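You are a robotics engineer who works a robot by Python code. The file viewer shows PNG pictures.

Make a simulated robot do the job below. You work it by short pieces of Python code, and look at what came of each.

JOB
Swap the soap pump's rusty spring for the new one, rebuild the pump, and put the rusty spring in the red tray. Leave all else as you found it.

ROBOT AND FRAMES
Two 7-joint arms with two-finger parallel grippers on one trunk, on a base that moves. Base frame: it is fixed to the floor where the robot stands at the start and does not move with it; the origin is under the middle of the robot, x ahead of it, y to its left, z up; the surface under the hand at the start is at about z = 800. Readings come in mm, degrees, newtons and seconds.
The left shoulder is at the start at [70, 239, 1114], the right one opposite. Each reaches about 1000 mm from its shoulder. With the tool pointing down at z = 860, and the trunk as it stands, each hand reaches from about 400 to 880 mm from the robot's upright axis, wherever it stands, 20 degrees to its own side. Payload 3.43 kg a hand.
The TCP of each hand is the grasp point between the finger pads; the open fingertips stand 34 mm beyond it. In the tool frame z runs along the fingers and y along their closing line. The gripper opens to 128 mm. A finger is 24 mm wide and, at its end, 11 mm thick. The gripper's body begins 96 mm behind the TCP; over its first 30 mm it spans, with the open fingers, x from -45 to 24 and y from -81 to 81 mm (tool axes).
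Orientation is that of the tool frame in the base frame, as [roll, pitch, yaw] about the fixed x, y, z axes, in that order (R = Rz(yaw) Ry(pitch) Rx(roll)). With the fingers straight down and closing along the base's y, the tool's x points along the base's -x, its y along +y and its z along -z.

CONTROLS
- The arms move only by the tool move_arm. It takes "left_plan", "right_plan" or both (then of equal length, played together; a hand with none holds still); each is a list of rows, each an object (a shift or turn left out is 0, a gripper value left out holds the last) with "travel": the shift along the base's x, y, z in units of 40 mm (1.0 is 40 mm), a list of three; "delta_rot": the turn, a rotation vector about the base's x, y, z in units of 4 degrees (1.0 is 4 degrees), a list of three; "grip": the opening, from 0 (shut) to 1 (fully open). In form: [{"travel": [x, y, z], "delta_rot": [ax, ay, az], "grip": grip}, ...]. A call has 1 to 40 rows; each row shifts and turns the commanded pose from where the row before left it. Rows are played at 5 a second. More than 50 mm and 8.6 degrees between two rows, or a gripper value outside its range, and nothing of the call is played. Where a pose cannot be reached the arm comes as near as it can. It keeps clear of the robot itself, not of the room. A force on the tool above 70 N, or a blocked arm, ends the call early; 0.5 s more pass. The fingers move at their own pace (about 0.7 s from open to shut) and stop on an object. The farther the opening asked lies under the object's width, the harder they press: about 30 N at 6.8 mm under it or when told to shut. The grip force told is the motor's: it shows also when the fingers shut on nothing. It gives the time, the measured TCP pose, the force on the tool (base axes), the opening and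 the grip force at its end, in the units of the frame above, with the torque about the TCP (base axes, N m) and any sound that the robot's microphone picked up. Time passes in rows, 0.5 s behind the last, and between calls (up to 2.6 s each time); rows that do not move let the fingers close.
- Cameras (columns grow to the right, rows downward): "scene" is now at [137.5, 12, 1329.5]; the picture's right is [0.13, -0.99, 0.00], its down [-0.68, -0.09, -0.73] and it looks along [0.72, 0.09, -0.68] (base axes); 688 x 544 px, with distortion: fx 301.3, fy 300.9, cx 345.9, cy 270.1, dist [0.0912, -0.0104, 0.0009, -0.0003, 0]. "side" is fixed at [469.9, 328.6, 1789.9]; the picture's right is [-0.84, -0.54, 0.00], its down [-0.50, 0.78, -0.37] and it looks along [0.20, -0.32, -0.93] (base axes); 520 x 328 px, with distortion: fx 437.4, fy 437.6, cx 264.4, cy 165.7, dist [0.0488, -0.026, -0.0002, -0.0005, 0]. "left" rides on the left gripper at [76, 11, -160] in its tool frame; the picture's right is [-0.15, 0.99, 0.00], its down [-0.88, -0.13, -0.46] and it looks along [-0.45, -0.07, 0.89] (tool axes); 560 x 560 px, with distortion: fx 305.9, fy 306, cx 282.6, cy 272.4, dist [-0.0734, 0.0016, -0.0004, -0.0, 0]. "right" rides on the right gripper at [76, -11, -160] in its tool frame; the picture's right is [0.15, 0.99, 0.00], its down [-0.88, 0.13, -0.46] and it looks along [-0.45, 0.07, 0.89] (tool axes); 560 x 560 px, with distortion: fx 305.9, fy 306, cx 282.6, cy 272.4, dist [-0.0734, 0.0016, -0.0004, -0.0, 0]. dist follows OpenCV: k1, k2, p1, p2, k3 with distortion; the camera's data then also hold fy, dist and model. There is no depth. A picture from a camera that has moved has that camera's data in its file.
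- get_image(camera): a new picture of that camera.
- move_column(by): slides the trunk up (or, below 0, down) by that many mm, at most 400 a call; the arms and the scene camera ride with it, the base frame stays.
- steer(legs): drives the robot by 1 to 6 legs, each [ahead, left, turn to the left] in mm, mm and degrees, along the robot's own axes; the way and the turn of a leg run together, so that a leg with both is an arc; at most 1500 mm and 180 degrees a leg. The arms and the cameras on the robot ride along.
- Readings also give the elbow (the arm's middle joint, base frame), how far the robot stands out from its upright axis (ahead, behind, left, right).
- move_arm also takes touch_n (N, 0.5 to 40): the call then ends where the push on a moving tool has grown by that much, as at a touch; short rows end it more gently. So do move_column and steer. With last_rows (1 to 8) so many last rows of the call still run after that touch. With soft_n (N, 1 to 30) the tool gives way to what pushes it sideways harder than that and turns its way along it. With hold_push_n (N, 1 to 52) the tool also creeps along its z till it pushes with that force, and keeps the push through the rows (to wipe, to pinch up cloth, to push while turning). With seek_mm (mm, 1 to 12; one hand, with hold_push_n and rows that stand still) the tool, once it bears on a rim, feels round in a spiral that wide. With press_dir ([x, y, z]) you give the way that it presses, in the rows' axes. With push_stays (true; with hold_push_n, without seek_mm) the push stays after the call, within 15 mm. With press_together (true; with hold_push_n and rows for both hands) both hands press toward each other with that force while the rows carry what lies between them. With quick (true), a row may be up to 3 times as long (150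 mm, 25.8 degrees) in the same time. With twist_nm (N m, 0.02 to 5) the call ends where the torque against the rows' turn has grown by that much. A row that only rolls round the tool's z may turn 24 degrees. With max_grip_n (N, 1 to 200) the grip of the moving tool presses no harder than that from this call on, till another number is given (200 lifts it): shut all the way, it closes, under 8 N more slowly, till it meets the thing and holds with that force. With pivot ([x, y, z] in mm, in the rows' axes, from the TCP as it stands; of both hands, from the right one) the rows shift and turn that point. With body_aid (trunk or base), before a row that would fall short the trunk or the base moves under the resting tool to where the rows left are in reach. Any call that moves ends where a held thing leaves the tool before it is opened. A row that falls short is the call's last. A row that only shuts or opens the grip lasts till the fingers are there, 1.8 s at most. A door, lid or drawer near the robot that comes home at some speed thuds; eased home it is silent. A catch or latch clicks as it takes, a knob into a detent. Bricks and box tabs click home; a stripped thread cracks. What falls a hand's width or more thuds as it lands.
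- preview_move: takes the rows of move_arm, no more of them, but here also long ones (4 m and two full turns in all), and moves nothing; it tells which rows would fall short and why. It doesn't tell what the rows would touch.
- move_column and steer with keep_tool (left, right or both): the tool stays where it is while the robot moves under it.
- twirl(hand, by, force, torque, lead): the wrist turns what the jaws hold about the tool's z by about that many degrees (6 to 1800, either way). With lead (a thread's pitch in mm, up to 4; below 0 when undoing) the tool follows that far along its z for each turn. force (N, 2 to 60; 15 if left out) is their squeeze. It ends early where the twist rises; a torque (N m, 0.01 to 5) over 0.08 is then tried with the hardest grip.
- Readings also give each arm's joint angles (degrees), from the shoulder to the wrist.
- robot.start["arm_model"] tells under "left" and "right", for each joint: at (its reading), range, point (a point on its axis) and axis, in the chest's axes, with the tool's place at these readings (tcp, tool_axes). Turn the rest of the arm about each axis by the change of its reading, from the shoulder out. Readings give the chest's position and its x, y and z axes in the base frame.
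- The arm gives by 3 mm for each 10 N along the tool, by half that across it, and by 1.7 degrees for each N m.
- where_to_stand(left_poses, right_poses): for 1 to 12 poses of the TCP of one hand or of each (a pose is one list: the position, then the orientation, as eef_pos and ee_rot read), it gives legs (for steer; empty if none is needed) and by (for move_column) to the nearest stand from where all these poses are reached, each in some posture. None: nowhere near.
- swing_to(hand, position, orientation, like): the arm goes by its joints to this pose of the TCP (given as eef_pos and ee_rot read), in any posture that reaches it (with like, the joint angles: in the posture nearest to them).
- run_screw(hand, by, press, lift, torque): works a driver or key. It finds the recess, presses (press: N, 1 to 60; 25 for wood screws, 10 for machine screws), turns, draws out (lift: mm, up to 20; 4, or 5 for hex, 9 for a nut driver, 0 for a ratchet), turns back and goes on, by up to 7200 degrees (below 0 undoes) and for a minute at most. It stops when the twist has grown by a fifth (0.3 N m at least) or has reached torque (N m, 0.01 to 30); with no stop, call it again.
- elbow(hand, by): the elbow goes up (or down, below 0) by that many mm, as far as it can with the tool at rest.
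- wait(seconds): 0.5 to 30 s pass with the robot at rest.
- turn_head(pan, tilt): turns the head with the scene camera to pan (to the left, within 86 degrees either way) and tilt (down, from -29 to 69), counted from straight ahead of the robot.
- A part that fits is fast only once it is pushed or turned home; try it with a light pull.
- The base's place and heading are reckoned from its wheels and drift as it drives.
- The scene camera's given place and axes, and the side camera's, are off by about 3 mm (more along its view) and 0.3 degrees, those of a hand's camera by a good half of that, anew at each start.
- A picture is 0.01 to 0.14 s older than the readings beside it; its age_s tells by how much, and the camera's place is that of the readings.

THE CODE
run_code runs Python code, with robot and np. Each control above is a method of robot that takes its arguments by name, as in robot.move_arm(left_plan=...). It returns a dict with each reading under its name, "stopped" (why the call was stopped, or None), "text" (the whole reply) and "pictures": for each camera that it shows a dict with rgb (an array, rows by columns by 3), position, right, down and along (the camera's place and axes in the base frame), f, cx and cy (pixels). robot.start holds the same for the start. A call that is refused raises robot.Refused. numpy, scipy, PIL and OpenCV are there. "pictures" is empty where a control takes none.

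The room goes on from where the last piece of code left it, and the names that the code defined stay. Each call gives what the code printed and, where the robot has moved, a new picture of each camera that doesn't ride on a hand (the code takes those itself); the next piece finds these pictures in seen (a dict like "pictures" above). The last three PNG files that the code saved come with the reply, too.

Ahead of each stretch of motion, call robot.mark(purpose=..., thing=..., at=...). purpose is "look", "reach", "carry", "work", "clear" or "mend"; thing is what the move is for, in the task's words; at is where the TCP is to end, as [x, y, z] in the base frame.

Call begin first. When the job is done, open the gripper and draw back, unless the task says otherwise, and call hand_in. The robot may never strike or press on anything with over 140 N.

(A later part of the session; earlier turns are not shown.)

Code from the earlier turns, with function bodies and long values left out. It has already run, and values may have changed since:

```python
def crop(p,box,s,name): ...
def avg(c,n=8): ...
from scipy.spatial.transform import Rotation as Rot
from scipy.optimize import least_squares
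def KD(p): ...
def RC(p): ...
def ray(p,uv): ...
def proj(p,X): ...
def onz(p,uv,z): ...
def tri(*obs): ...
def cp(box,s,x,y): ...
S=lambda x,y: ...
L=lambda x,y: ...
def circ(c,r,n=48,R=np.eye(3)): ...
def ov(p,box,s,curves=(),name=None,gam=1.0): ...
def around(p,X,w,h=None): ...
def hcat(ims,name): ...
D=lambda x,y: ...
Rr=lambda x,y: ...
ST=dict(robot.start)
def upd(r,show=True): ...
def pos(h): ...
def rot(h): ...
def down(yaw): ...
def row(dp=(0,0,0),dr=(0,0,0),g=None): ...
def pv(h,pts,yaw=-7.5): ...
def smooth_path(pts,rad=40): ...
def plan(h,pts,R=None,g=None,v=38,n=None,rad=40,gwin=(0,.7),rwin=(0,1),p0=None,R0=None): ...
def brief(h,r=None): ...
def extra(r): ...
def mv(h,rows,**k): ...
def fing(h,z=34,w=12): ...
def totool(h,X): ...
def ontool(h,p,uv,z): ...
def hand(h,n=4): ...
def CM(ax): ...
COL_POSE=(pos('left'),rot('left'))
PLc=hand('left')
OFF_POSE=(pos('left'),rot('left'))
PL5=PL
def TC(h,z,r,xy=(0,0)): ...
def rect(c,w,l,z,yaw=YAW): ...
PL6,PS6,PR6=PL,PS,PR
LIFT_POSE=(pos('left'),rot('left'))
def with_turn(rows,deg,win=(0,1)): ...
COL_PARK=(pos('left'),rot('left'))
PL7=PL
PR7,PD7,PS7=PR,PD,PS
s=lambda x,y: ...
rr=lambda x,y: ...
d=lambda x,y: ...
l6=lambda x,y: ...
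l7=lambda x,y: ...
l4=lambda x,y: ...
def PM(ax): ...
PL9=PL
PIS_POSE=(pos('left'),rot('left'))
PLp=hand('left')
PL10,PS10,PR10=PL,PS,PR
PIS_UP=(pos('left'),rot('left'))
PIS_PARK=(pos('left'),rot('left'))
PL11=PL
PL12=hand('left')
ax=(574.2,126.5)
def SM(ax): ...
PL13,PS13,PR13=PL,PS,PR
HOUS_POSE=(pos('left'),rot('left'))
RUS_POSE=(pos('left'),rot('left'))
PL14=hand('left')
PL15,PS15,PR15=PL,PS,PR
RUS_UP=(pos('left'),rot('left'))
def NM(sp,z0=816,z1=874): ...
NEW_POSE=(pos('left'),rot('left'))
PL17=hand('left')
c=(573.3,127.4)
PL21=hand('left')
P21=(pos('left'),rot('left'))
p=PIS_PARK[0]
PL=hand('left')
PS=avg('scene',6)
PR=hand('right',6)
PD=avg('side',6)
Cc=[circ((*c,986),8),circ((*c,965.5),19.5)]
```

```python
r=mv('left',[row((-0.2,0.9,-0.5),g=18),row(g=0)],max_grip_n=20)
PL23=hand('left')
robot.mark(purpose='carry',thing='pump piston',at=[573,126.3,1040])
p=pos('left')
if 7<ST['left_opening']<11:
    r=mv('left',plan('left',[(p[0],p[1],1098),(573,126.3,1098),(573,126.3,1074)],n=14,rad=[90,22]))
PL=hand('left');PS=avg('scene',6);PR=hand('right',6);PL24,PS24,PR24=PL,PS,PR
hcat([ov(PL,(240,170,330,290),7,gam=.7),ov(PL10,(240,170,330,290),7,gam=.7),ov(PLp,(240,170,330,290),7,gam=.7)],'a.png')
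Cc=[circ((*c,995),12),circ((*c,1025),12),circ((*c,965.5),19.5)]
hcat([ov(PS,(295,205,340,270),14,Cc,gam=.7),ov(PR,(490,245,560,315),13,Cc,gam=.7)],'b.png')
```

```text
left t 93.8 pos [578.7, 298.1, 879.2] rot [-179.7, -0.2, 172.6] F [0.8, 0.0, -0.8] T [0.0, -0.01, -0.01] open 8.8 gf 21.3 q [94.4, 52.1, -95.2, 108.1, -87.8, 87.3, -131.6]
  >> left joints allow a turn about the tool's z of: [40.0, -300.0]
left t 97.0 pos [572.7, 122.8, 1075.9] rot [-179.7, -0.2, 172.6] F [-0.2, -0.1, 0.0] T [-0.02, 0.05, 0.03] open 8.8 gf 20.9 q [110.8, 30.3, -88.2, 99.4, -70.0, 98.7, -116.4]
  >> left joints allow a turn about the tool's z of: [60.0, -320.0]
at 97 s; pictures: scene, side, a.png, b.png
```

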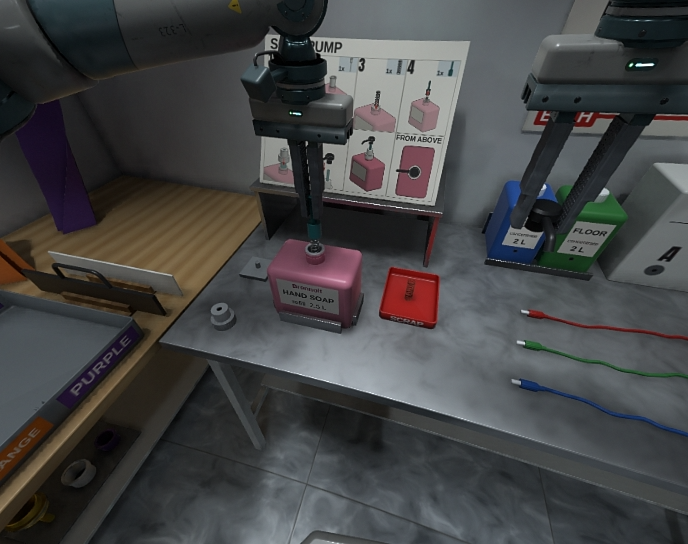

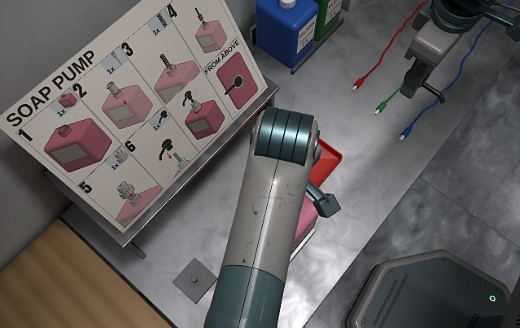

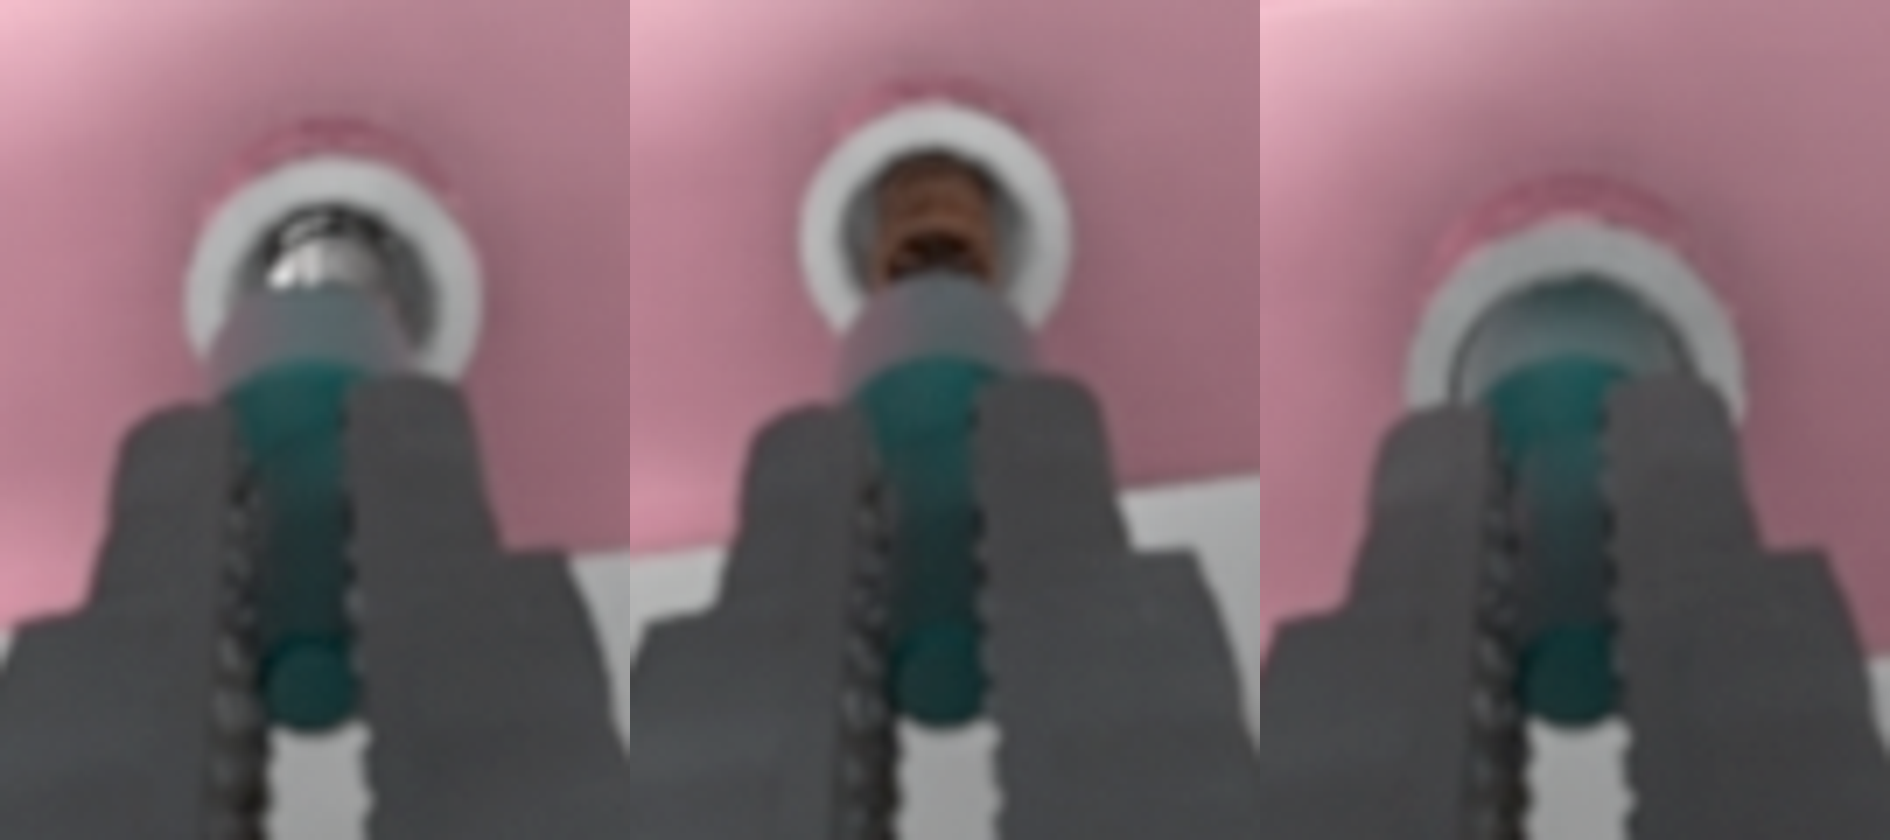

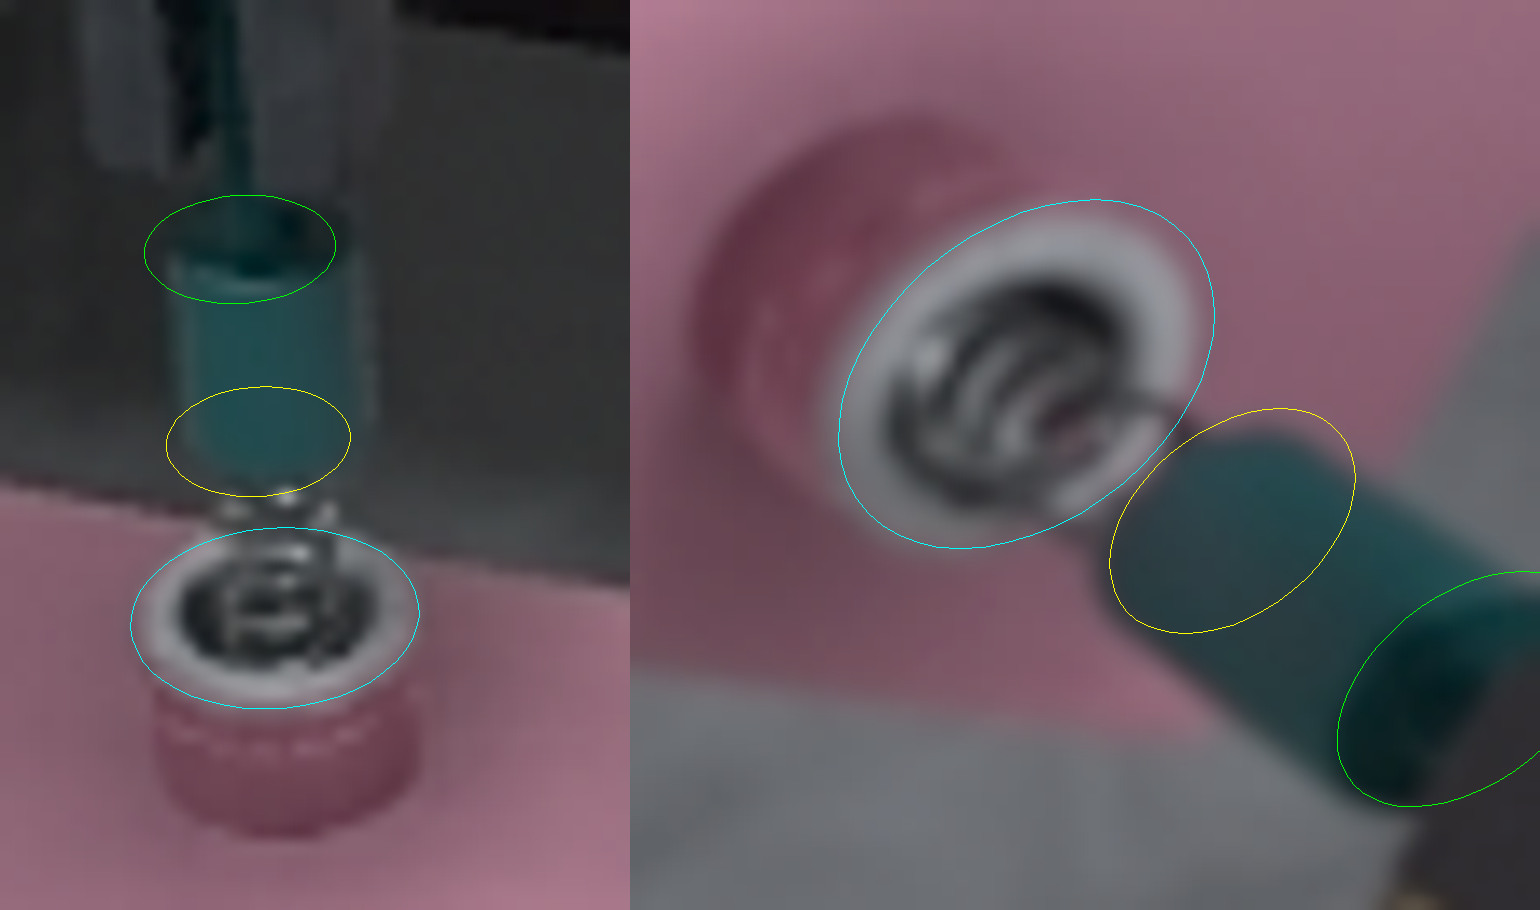

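```python
from scipy.ndimage import map_coordinates, gaussian_filter1d
def fit_rim(p,z=966,c0=(573,126.5),r0=19.5,angs=np.arange(85,262,5),rfix=None,rng=4.5):
    a=p['rgb'].astype(float); ch=(a[...,0]-a[...,1])/(a.sum(2)+30); c0=np.array(c0,float)
    for it in range(2):
        pts=[]
        for t in np.radians(angs):
            rs=np.arange(r0-rng,r0+rng,.1); X=np.c_[c0[0]+rs*np.cos(t),c0[1]+rs*np.sin(t),0*rs+z]; uv=proj(p,X)
            g=gaussian_filter1d(map_coordinates(ch,[uv[:,1],uv[:,0]],order=3),5,order=1); k=g.argmax()
            if 5<k<len(rs)-6: pts.append(X[k,:2])
        pts=np.array(pts)
        f=least_squares(lambda q:np.linalg.norm(pts-q[:2],axis=1)-(rfix or q[2]),[*c0,r0],loss='soft_l1',f_scale=.2); c0=f.x[:2]
    return f.x,np.std(f.fun),len(pts)
def rel(p,pose,L=79,**k):
    x,s,n=fit_rim(p,**k); tip=pose[0]+pose[1].apply([0,0,L]); print('rim',x,round(s,2),n,'rim - tip',x[:2]-tip[:2],'tcp z',pose[0][2]); return x[:2]-tip[:2]
cur=lambda h='left':(pos(h),rot(h))
for p,po in [(PLp,PIS_POSE),(PL10,PIS_UP),(PL24,cur()),(PL13,HOUS_POSE),(PL21,P21),(PL15,RUS_UP)]:
    rel(p,po); rel(p,po,rfix=19.6)
```

```text
rim [573.42 126.95  19.  ] 0.15 36 rim - tip [0.09 1.21] tcp z 1038.1
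rim [574.17 126.9   19.5 ] 0.28 36 rim - tip [0.84 1.17] tcp z 1038.1
rim [571.86 126.76  19.29] 0.16 36 rim - tip [-1.67 -0.87] tcp z 1102.5
rim [572.26 126.73  19.5 ] 0.21 36 rim - tip [-1.27 -0.91] tcp z 1102.5
rim [574.12 125.66  19.24] 0.14 36 rim - tip [1.74 3.24] tcp z 1075.9
rim [574.59 125.64  19.5 ] 0.21 36 rim - tip [2.22 3.21] tcp z 1075.9
rim [573.4  126.05  19.16] 0.2 36 rim - tip [0.49 0.25] tcp z 1010.4
rim [573.97 126.08  19.5 ] 0.25 36 rim - tip [1.06 0.28] tcp z 1010.4
rim [572.54 125.82  18.92] 0.14 36 rim - tip [ 0.71 -1.51] tcp z 1007.3
rim [573.37 125.9   19.5 ] 0.37 36 rim - tip [ 1.54 -1.43] tcp z 1007.3
rim [573.85 125.72  19.38] 0.07 36 rim - tip [ 0.05 -0.58] tcp z 1077.8
rim [574.12 125.69  19.5 ] 0.12 36 rim - tip [ 0.32 -0.61] tcp z 1077.8
at 97 s; pictures: none, as the robot has not moved
```

```python
sets=[(PLp,PIS_POSE),(PL10,PIS_UP),(PL24,cur()),(PL13,HOUS_POSE),(PL21,P21),(PL15,RUS_UP),(PL14,RUS_POSE),(PL17,NEW_POSE),(PL11,PIS_PARK),(PL7,COL_PARK),(PL6,LIFT_POSE),(PL5,OFF_POSE),(PLc,COL_POSE)]
T=np.array([po[1].inv().apply(p['position']-po[0]) for p,po in sets]); print(T,T.mean(0))
Rs=Rot.concatenate([po[1].inv()*Rot.from_matrix(RC(p).T) for p,po in sets]); Rm=Rs.mean(); print((Rs*Rm.inv()).as_rotvec(degrees=True))
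Tm=T.mean(0)
def fixed(p,po):
    q=dict(p); q['position']=po[0]+po[1].apply(Tm); M=(po[1]*Rm).as_matrix().T; q['right'],q['down'],q['along']=M; return q
for p,po in sets[:6]: rel(fixed(p,po),po)
```

```text
[[  75.89   11.24 -158.24]
 [  77.27   10.15 -160.43]
 [  76.26   10.86 -159.3 ]
 [  76.48   10.78 -160.36]
 [  76.5     9.27 -159.49]
 [  76.65   10.46 -160.9 ]
 [  76.86   10.82 -159.48]
 [  76.43    8.07 -159.85]
 [  76.11   11.84 -159.76]
 [  75.85    8.96 -160.58]
 [  77.11   10.15 -159.21]
 [  76.22   10.4  -161.12]
 [  76.92    9.8  -158.97]] [  76.5    10.22 -159.82]
[[ 0.09 -0.02 -0.13]
 [ 0.07  0.03  0.03]
 [-0.07 -0.01  0.01]
 [-0.01  0.05 -0.  ]
 [ 0.    0.02  0.06]
 [-0.05 -0.1  -0.  ]
 [ 0.06 -0.12 -0.05]
 [ 0.    0.09  0.04]
 [ 0.08 -0.04  0.03]
 [-0.19 -0.04  0.01]
 [ 0.03  0.    0.08]
 [ 0.04  0.16 -0.03]
 [-0.05 -0.02 -0.04]]
rim [573.08 126.07  19.12] 0.14 36 rim - tip [-0.24  0.33] tcp z 1038.1
rim [572.67 127.15  19.25] 0.16 36 rim - tip [-0.85 -0.48] tcp z 1102.5
rim [573.83 124.75  19.26] 0.15 36 rim - tip [1.46 2.32] tcp z 1075.9
rim [573.33 125.47  19.13] 0.18 36 rim - tip [ 0.42 -0.32] tcp z 1010.4
rim [572.84 126.8   18.93] 0.14 36 rim - tip [ 1.01 -0.53] tcp z 1007.3
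rim [573.13 125.36  19.28] 0.08 36 rim - tip [-0.67 -0.94] tcp z 1077.8
at 97 s; pictures: none, as the robot has not moved
```

```python
r=mv('left',[row((0.7,1.3,-3)),row((0.4,0.7,-3))])
PL=fixed(hand('left'),cur()); e=rel(PL,cur())-[0.1,0.3]; print(e)
if np.linalg.norm(e)<1.6:
    r=mv('left',[row((*(e*.7),-2))]+[row((0,0,-2.5))]*7,touch_n=2)
    PL=fixed(hand('left'),cur()); e=rel(PL,cur())-[0.1,0.2]; print(e)
PS=avg('scene',6);PR=hand('right',6)
hcat([ov(PL,(240,170,330,290),7,gam=.7),ov(PS,(295,205,340,270),12,gam=.7),ov(PR,(490,245,560,315),10,gam=.7)],'b.png')
```

```text
left t 97.8 pos [573.9, 126.5, 1068.2] rot [-179.7, -0.2, 172.6] F [-0.2, 0.2, -0.1] T [0.03, 0.0, 0.01] open 8.8 gf 20.5 q [110.3, 30.7, -88.4, 99.8, -70.5, 98.3, -116.6]
  >> left joints allow a turn about the tool's z of: [60.0, -320.0]
rim [573.36 126.22  19.08] 0.12 36 rim - tip [-0.21  0.09] tcp z 1068.2
[-0.31 -0.21]
left t 100.2 pos [574.7, 126.2, 1051.6] rot [-179.7, -0.2, 172.6] F [-0.2, -0.1, 0.3] T [0.02, -0.01, 0.0] open 8.8 gf 20.7 q [108.8, 31.0, -88.8, 101.0, -71.9, 97.2, -116.1]
  >> left joints allow a turn about the tool's z of: [60.0, -310.0]
  >> stopped in row 8 (left hand): the force on the tool changed by as much as was asked; the commanded pose now lies on the row's line, as far along as the tool got
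rim [574.22 125.84  18.86] 0.12 36 rim - tip [-0.15  0.02] tcp z 1051.6
[-0.25 -0.18]
at 100 s; pictures: scene, side, b.png
```

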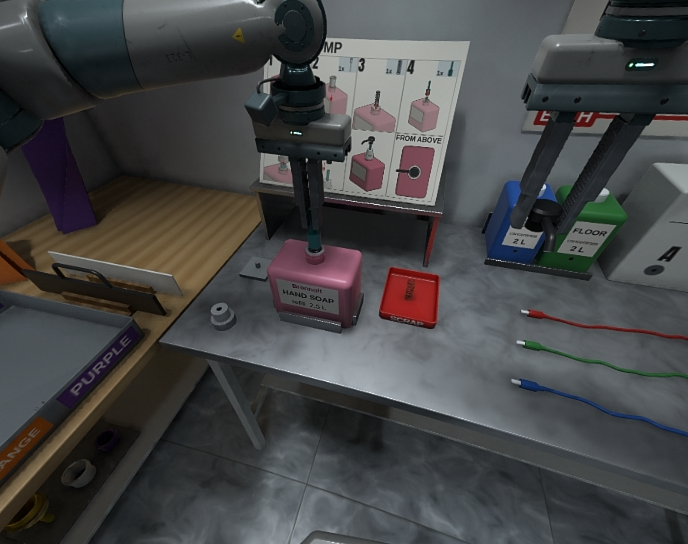

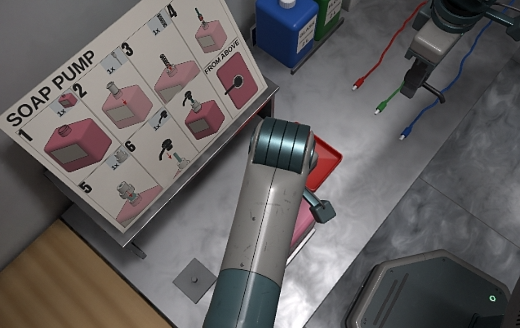

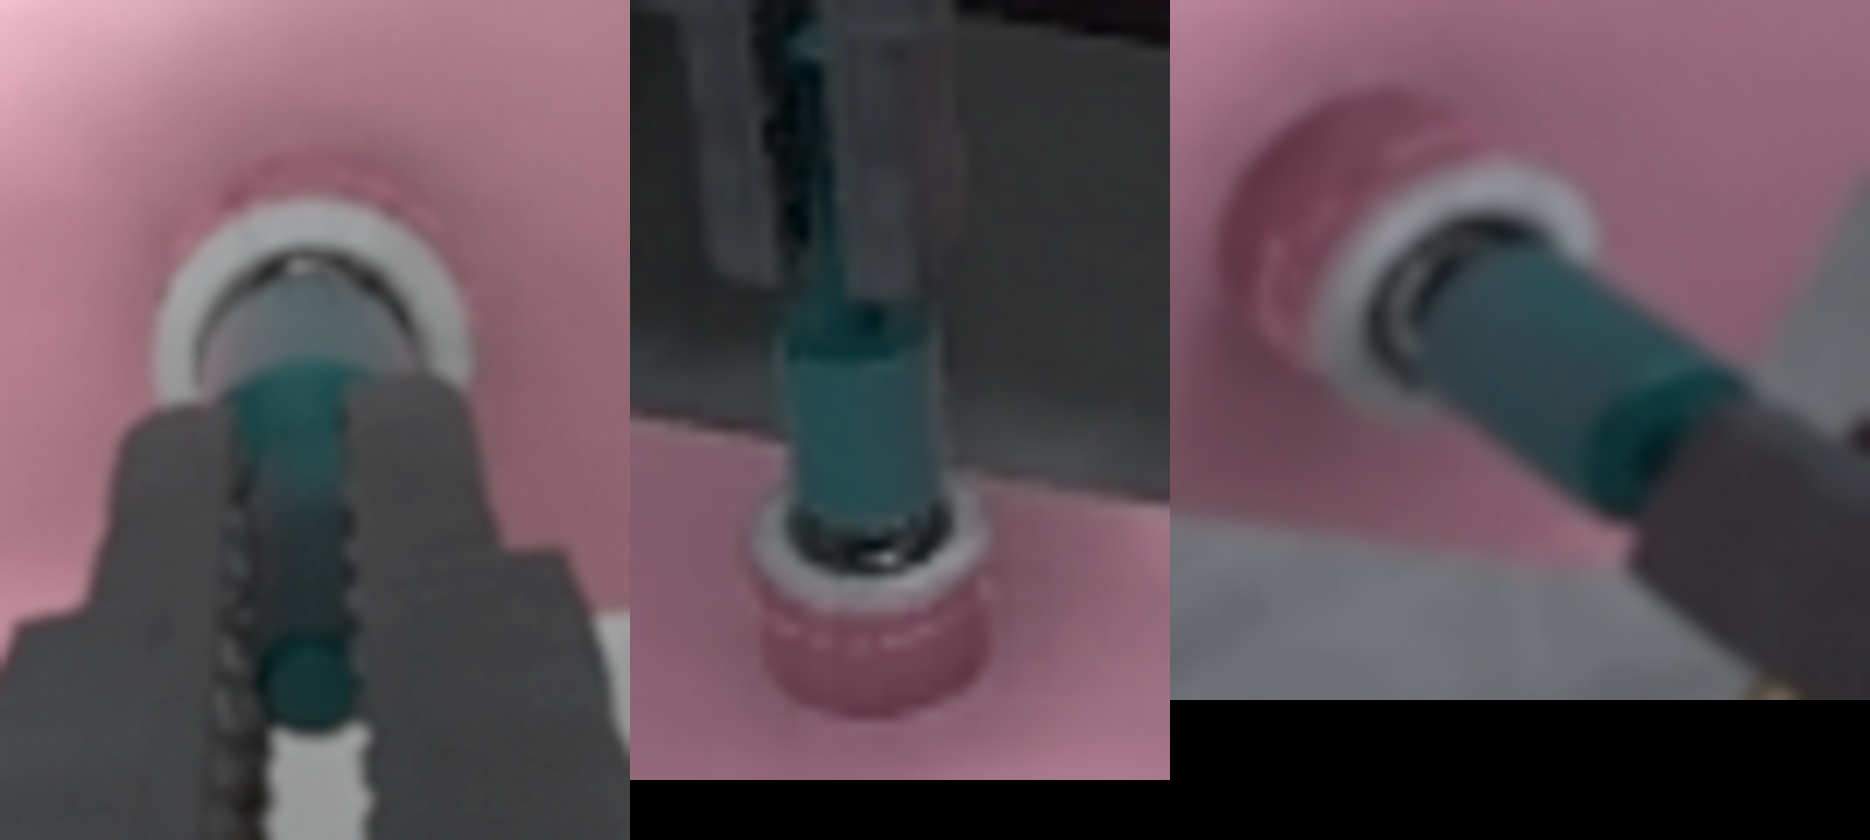

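```python
r=mv('left',[row((-0.2,-0.1,-1.5))]+[row((0,0,-1.5))]*9,touch_n=3)
PL=fixed(hand('left'),cur()); e=rel(PL,cur())-[0.1,0.2]; print(e)
PS=avg('scene',6);PR=hand('right',6)
hcat([ov(PL,(240,170,330,290),7,gam=.7),ov(PS,(295,205,340,270),12,gam=.7),ov(PR,(490,245,560,315),10,gam=.7)],'b.png')
```

```text
left t 102.6 pos [572.9, 127.4, 1038.0] rot [-179.7, -0.2, 172.6] F [0.6, -0.7, -0.8] T [0.0, -0.01, 0.02] open 8.8 gf 20.6 q [107.6, 31.4, -89.1, 102.1, -73.1, 96.3, -115.6]
  >> left joints allow a turn about the tool's z of: [60.0, -310.0]
rim [573.19 126.77  18.93] 0.14 36 rim - tip [ 0.61 -0.25] tcp z 1038.0
[ 0.51 -0.45]
at 103 s; pictures: scene, side, b.png
```

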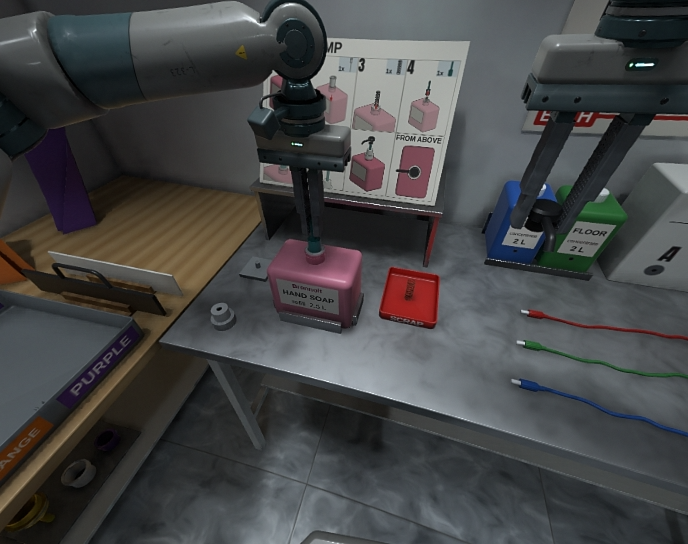

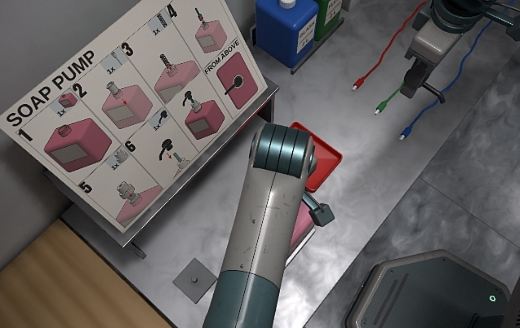

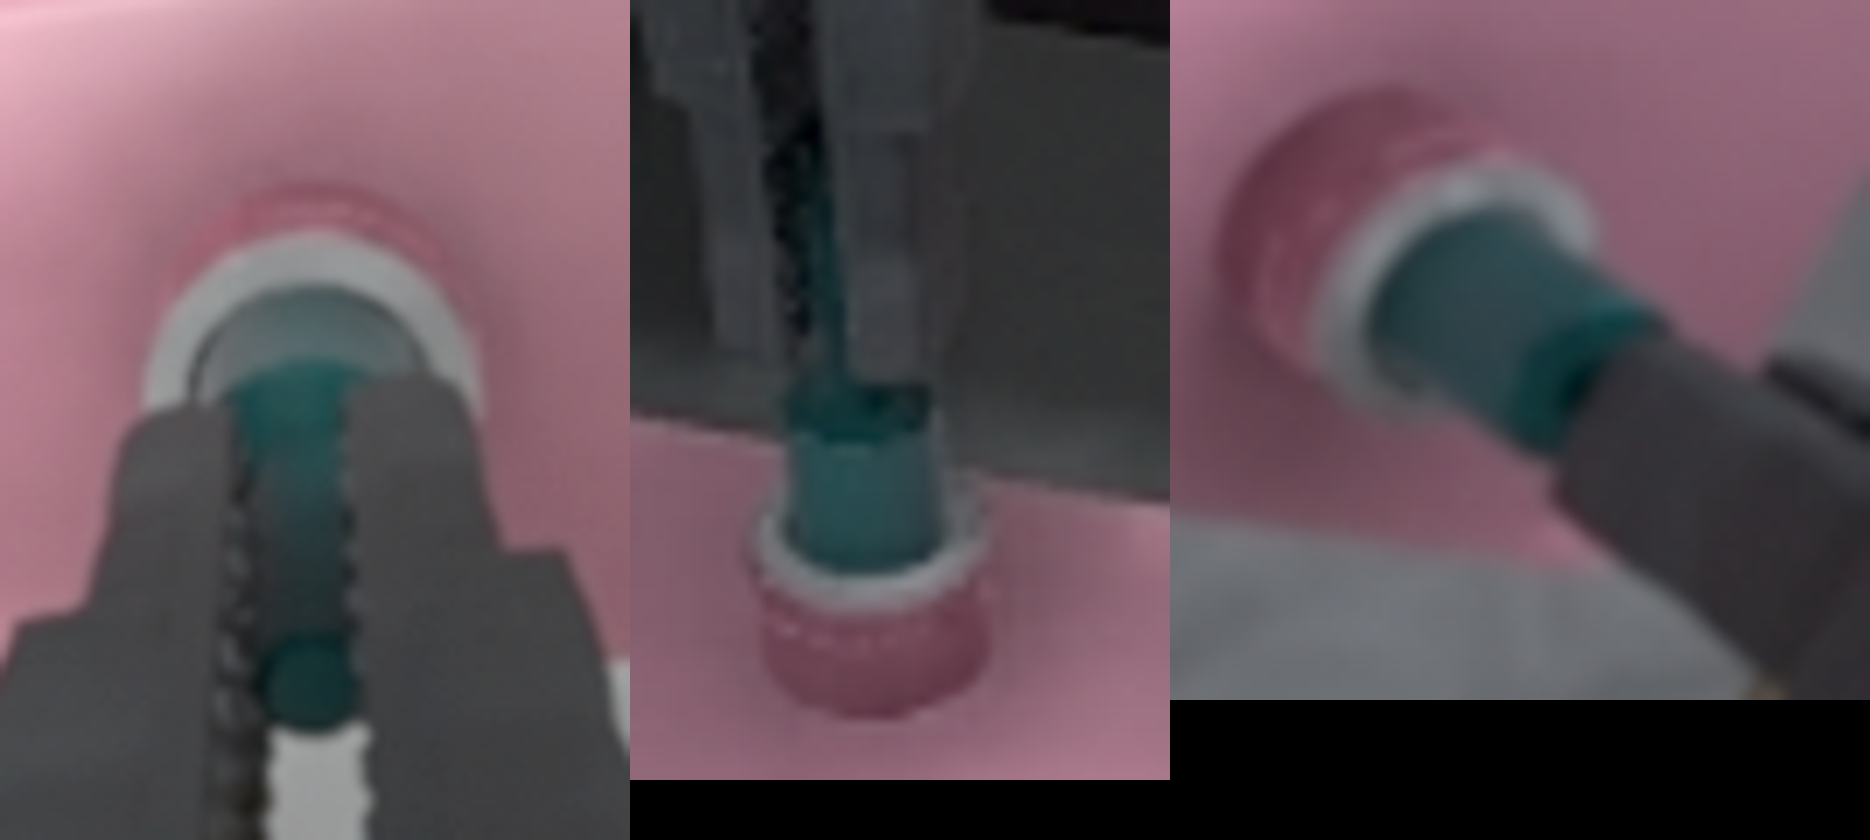

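```python
robot.mark(purpose='clear',thing='pump piston',at=[573,127,1095])
r=mv('left',[row((0.3,-0.3,0),g=36)])
P25=cur();PL25=fixed(hand('left'),P25)
robot.mark(purpose='reach',thing='pump collar',at=[504,315,840])
pc=COL_PARK[0]+COL_PARK[1].apply([1.3,0,0]); p=pos('left')
rows=plan('left',[(p[0],p[1],1100),(pc[0],pc[1],1090),(pc[0],pc[1],852)],down(82.5),g=68,n=19,rad=[25,120],gwin=(.2,.7),rwin=(.06,.85))
print(max(np.linalg.norm(r['delta_rot'])*4 for r in rows))
r=mv('left',rows)
PL=fixed(hand('left'),cur());PS=avg('scene',6);PR=hand('right',6);PD=avg('side',6);PS26,PR26,PD26=PS,PR,PD
hcat([ov(PL25,(240,180,330,300),7,gam=.7),ov(PL9,(240,180,330,300),7,gam=.7)],'a.png')
Cc=[circ((pc[0],pc[1],846),5.3),circ((pc[0],pc[1],846),16),circ((pc[0],pc[1],821),23)]
ov(PL,(220,180,350,310),7,Cc,'b.png',gam=.9)
hcat([ov(PS,(295,205,340,270),9,gam=.7),ov(PS7,(295,205,340,270),9,gam=.7),ov(PD,(256,195,296,240),12,gam=.7),ov(PD7,(256,195,296,240),12,gam=.7)],'c.png')
```

```text
left t 103.1 pos [573.1, 127.1, 1038.1] rot [-179.7, -0.3, 172.6] F [-0.3, -0.2, -0.2] T [0.06, 0.02, 0.01] open 35.7 gf 0.0 q [107.6, 31.3, -89.2, 102.0, -73.0, 96.3, -115.7]
  >> left joints allow a turn about the tool's z of: [60.0, -310.0]
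7.978420412291497
left t 107.5 pos [503.6, 314.0, 850.8] rot [179.9, 0.3, -97.5] F [-0.1, -0.9, 0.2] T [0.03, -0.01, -0.04] open 66.8 gf 0.1 q [99.1, 59.0, -105.8, 121.8, -90.4, 81.0, -35.4]
  >> left joints allow a turn about the tool's z of: [130.0, -200.0]
at 107 s; pictures: scene, side, a.png, b.png, c.png
```

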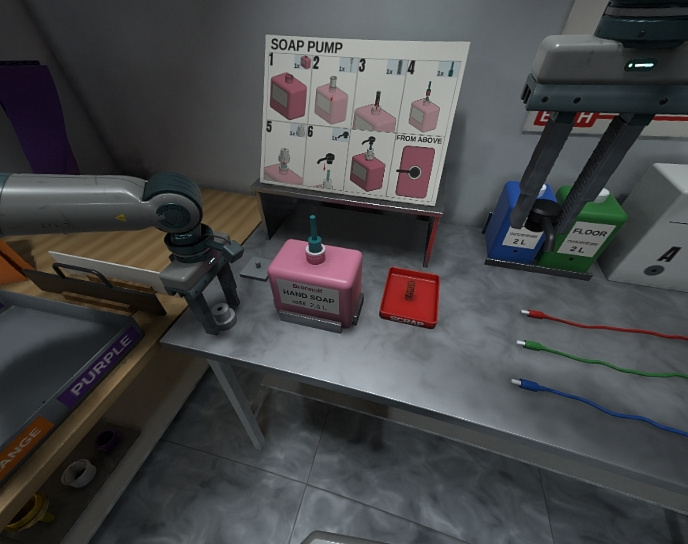

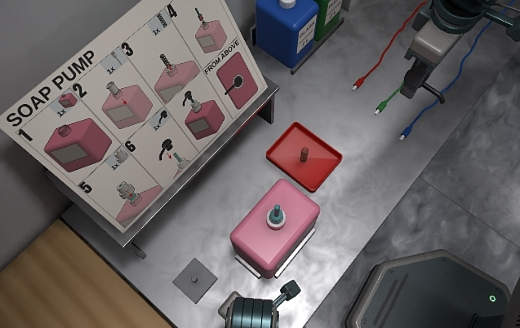

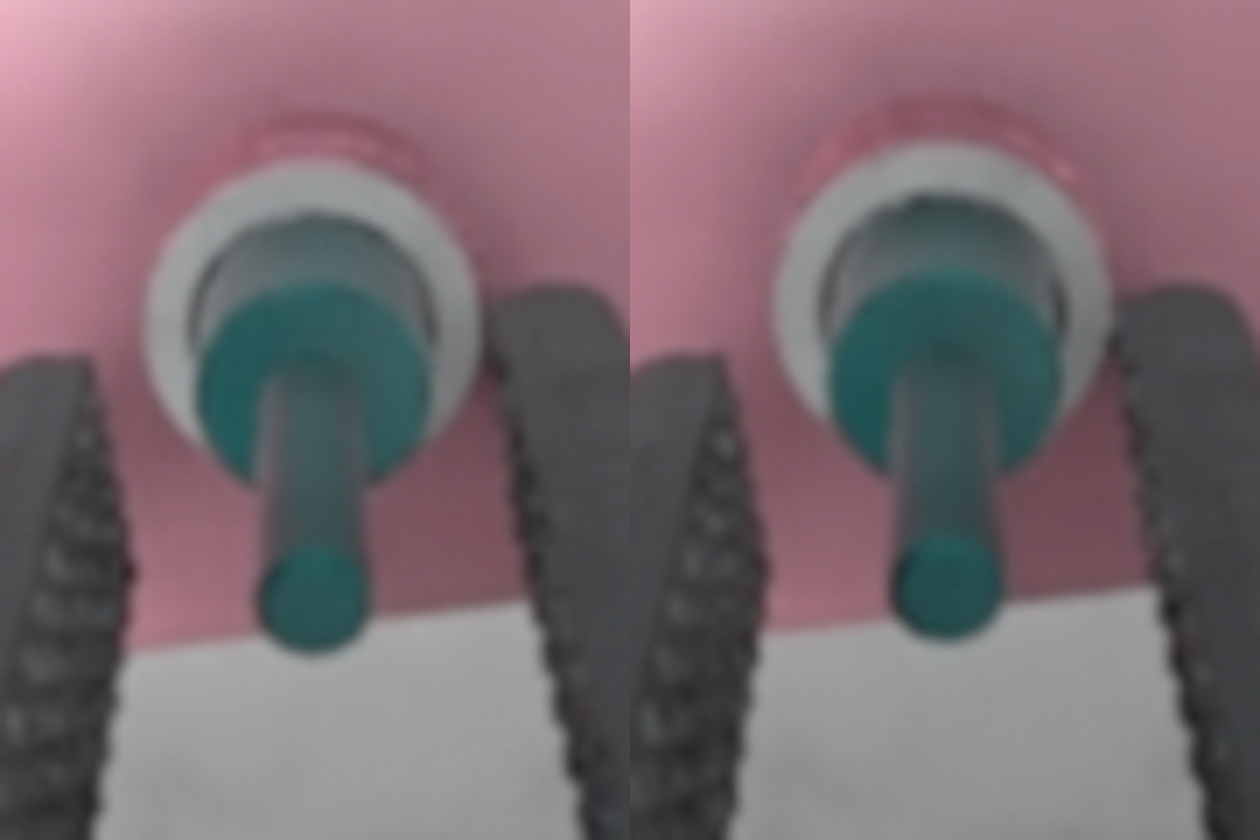

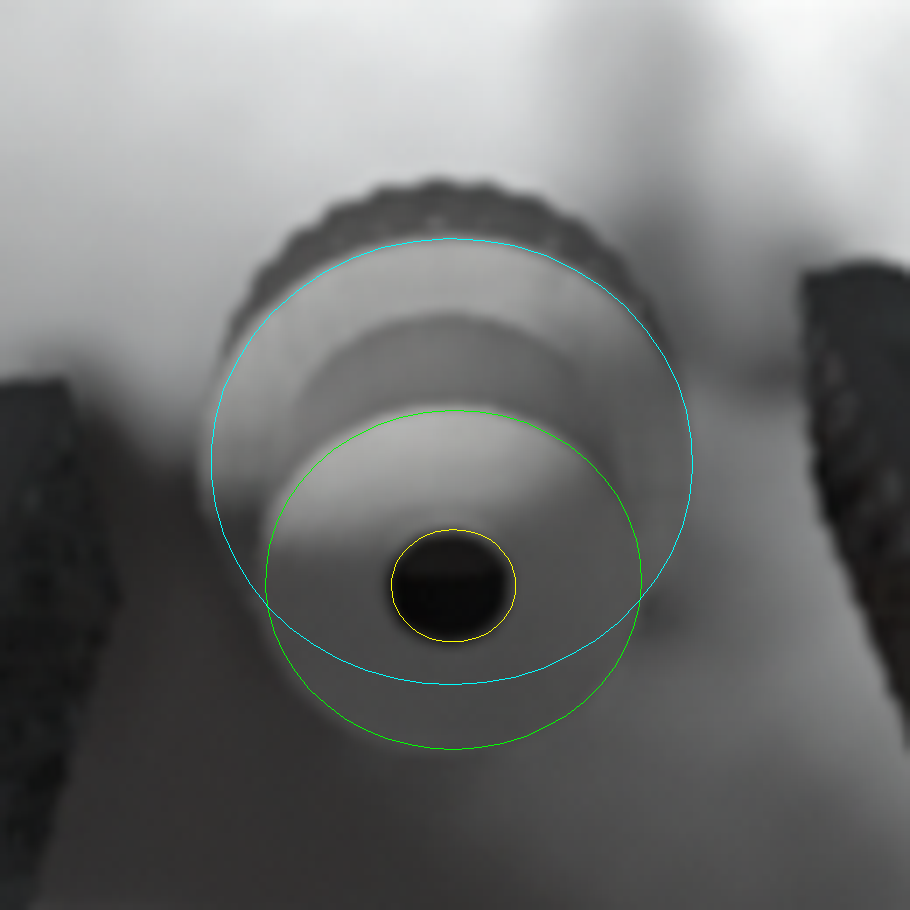

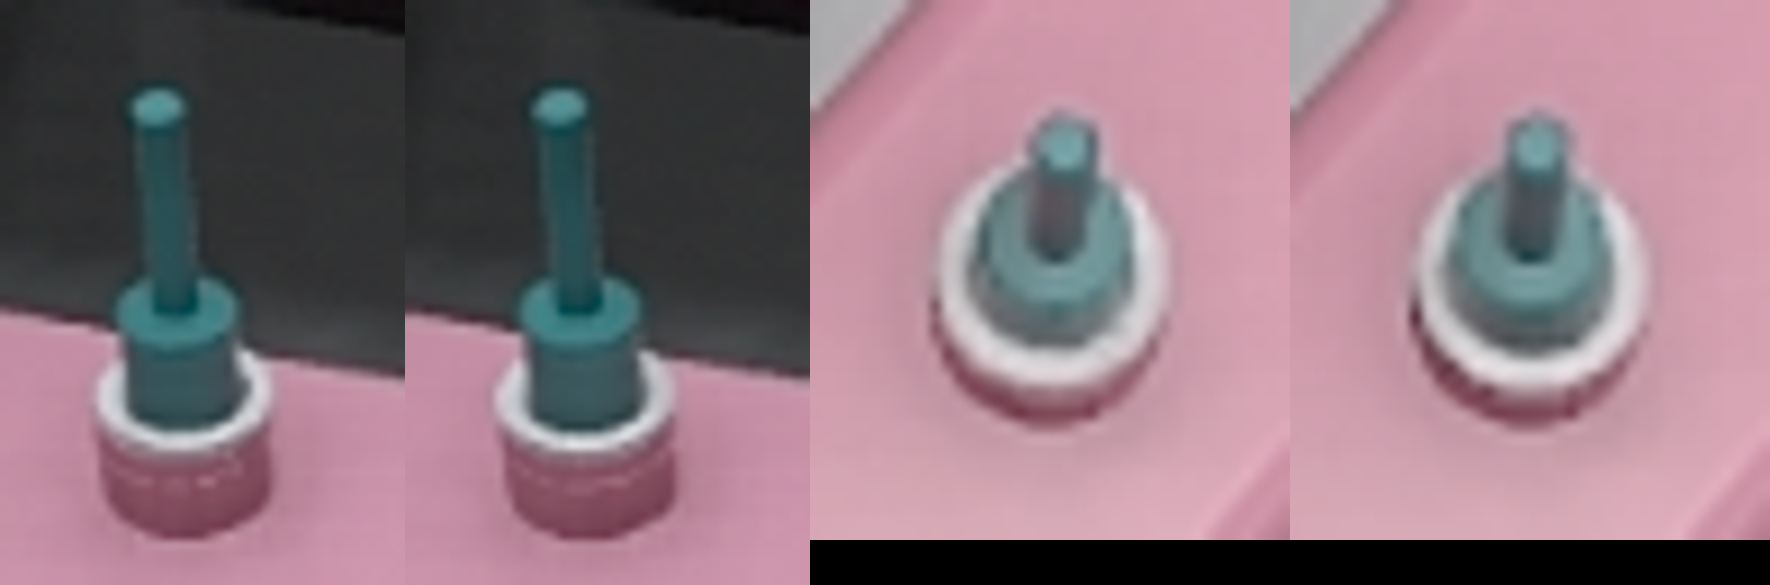

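```python
cc=onz(PL,cp((220,180),7,448,586),846); print(cc,pos('left'))
r=mv('left',plan('left',[(cc[0],cc[1],839)],g=52,n=3,gwin=(0,1))+[row(g=0)],max_grip_n=30)
P27=cur();PL27=fixed(hand('left'),P27)
robot.mark(purpose='carry',thing='pump collar',at=[573.3,126.3,995])
p=pos('left')
rows=with_turn(plan('left',[(p[0],p[1],1112),(574,125.8,1112),(574,125.8,1088)],n=18,rad=[120,22]),180,(.15,.95))
t=robot.preview_move(left_plan=rows)['text'];print(t)
if 'every row' in t and 44<ST['left_opening']<48: r=mv('left',rows,quick=True)
P28=cur();PL=PL28=fixed(hand('left'),P28);PS=avg('scene',6);PR=hand('right',6)
hcat([ov(PL27,(230,160,340,310),5.5,gam=.8),ov(PL,(230,160,340,310),5.5,gam=.7),ov(PL6,(230,160,340,310),5.5,gam=.7)],'a.png')
hcat([ov(PS,(285,180,345,270),9,gam=.7),ov(PR,(490,245,560,315),10,gam=.7)],'b.png')
```

```text
[504.48 314.93 846.  ] [503.6 314.  850.8]
left t 109.5 pos [504.1, 316.0, 839.2] rot [179.7, 0.2, -97.4] F [0.4, 0.6, -0.2] T [-0.03, 0.0, 0.02] open 45.9 gf 30.2 q [97.8, 59.0, -106.0, 121.2, -91.4, 80.2, -35.8]
  >> left joints allow a turn about the tool's z of: [130.0, -200.0]
every row is in reach
left t 114.2 pos [575.8, 126.7, 1088.8] rot [-180.0, 0.2, 82.3] F [0.5, -0.2, 0.9] T [0.01, 0.02, 0.0] open 45.9 gf 30.1 q [129.2, 27.1, -113.9, 98.1, -56.5, 82.3, 143.7]
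  >> left joints allow a turn about the tool's z of: [320.0, -50.0]
at 114 s; pictures: scene, side, a.png, b.png
```

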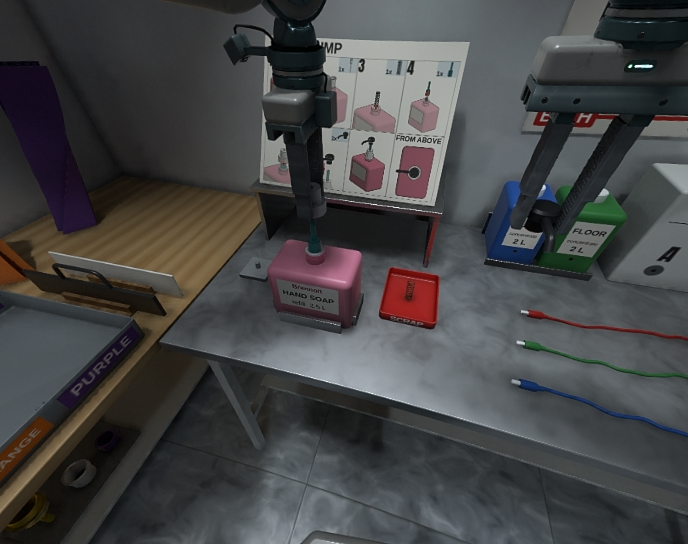

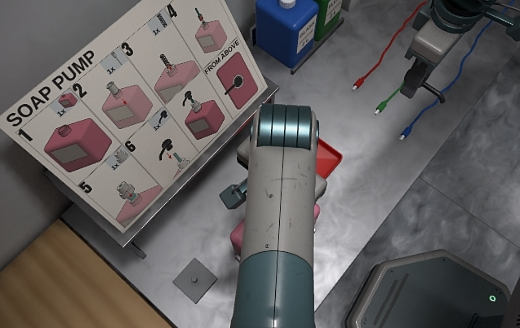

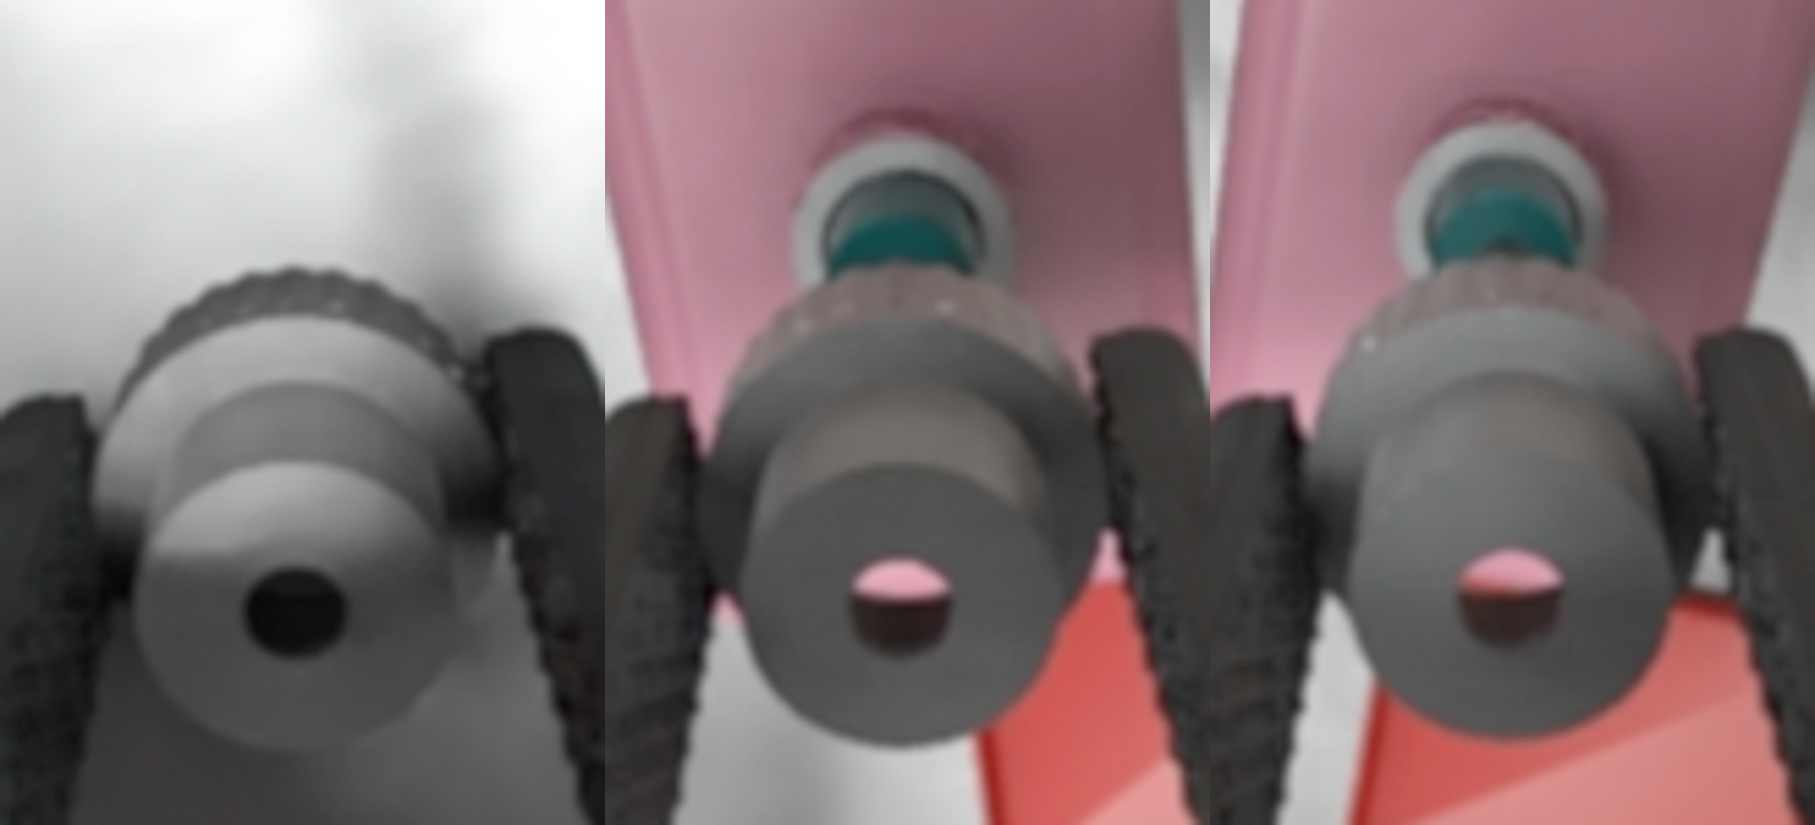

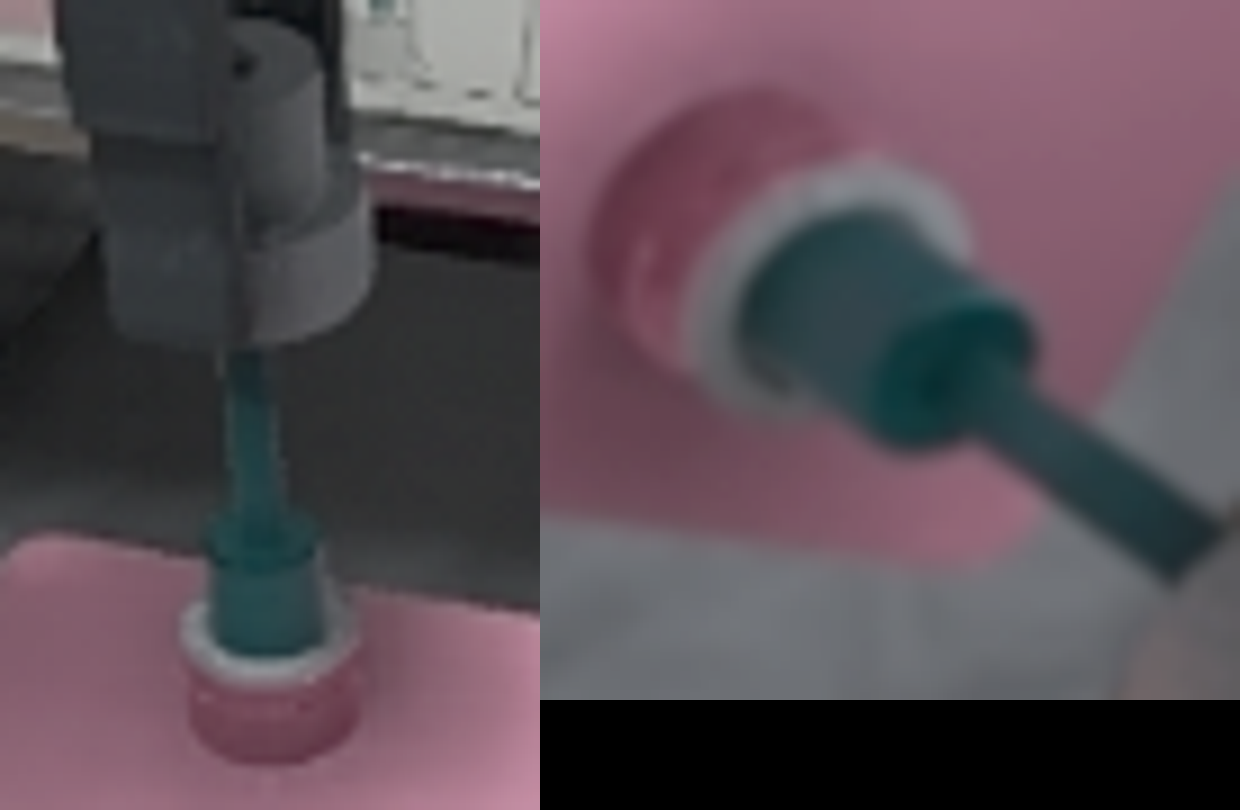

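```python
A2=np.arange(-5,172,5)
hole=ontool('left',PL28,cp((230,160),5.5,296,607),-7); print('hole',hole)
x,s_,n_=fit_rim(PL28,angs=A2,c0=(574,126)); print(x,s_,n_)
H=pos('left')+rot('left').apply(hole); print('rim-hole',x[:2]-H[:2])
q=fixed(PL6,LIFT_POSE); x6=fit_rim(q,angs=A2+19,c0=(574,126)); 
o,d_=ray(q,cp((230,160),5.5,1509-1210,598)); H6=o+d_*(LIFT_POSE[0][2]+8-o[2])/d_[2]; print(x6,H6)
# stem top against rim, from the picture after release
x5=fit_rim(PL25)[0]
for z in (1038,1040,1042): print(z,onz(PL25,cp((240,180),7,314,604),z)[:2]-x5[:2])
for z in (988,990): print(z,onz(PL25,cp((240,180),7,314,394),z)[:2]-x5[:2])
ov(PL28,(250,170,320,220),14,[circ((*x[:2],966),19.2),circ((*x[:2],989),12.2)],'a.png',gam=.7)
```

```text
hole [ 0.48 -0.66 -7.  ]
[576.66 130.18  18.78] 0.21562306118616228 36
rim-hole [1.45 2.89]
(array([574.09, 127.4 ,  19.24]), np.float64(0.15939771120852583), 36) [ 575.29  127.1  1113.3 ]
1038 [0.26 0.25]
1040 [-0.67  0.51]
1042 [-1.59  0.77]
988 [0.07 0.24]
990 [-0.63  0.44]
at 114 s; pictures: a.png
```

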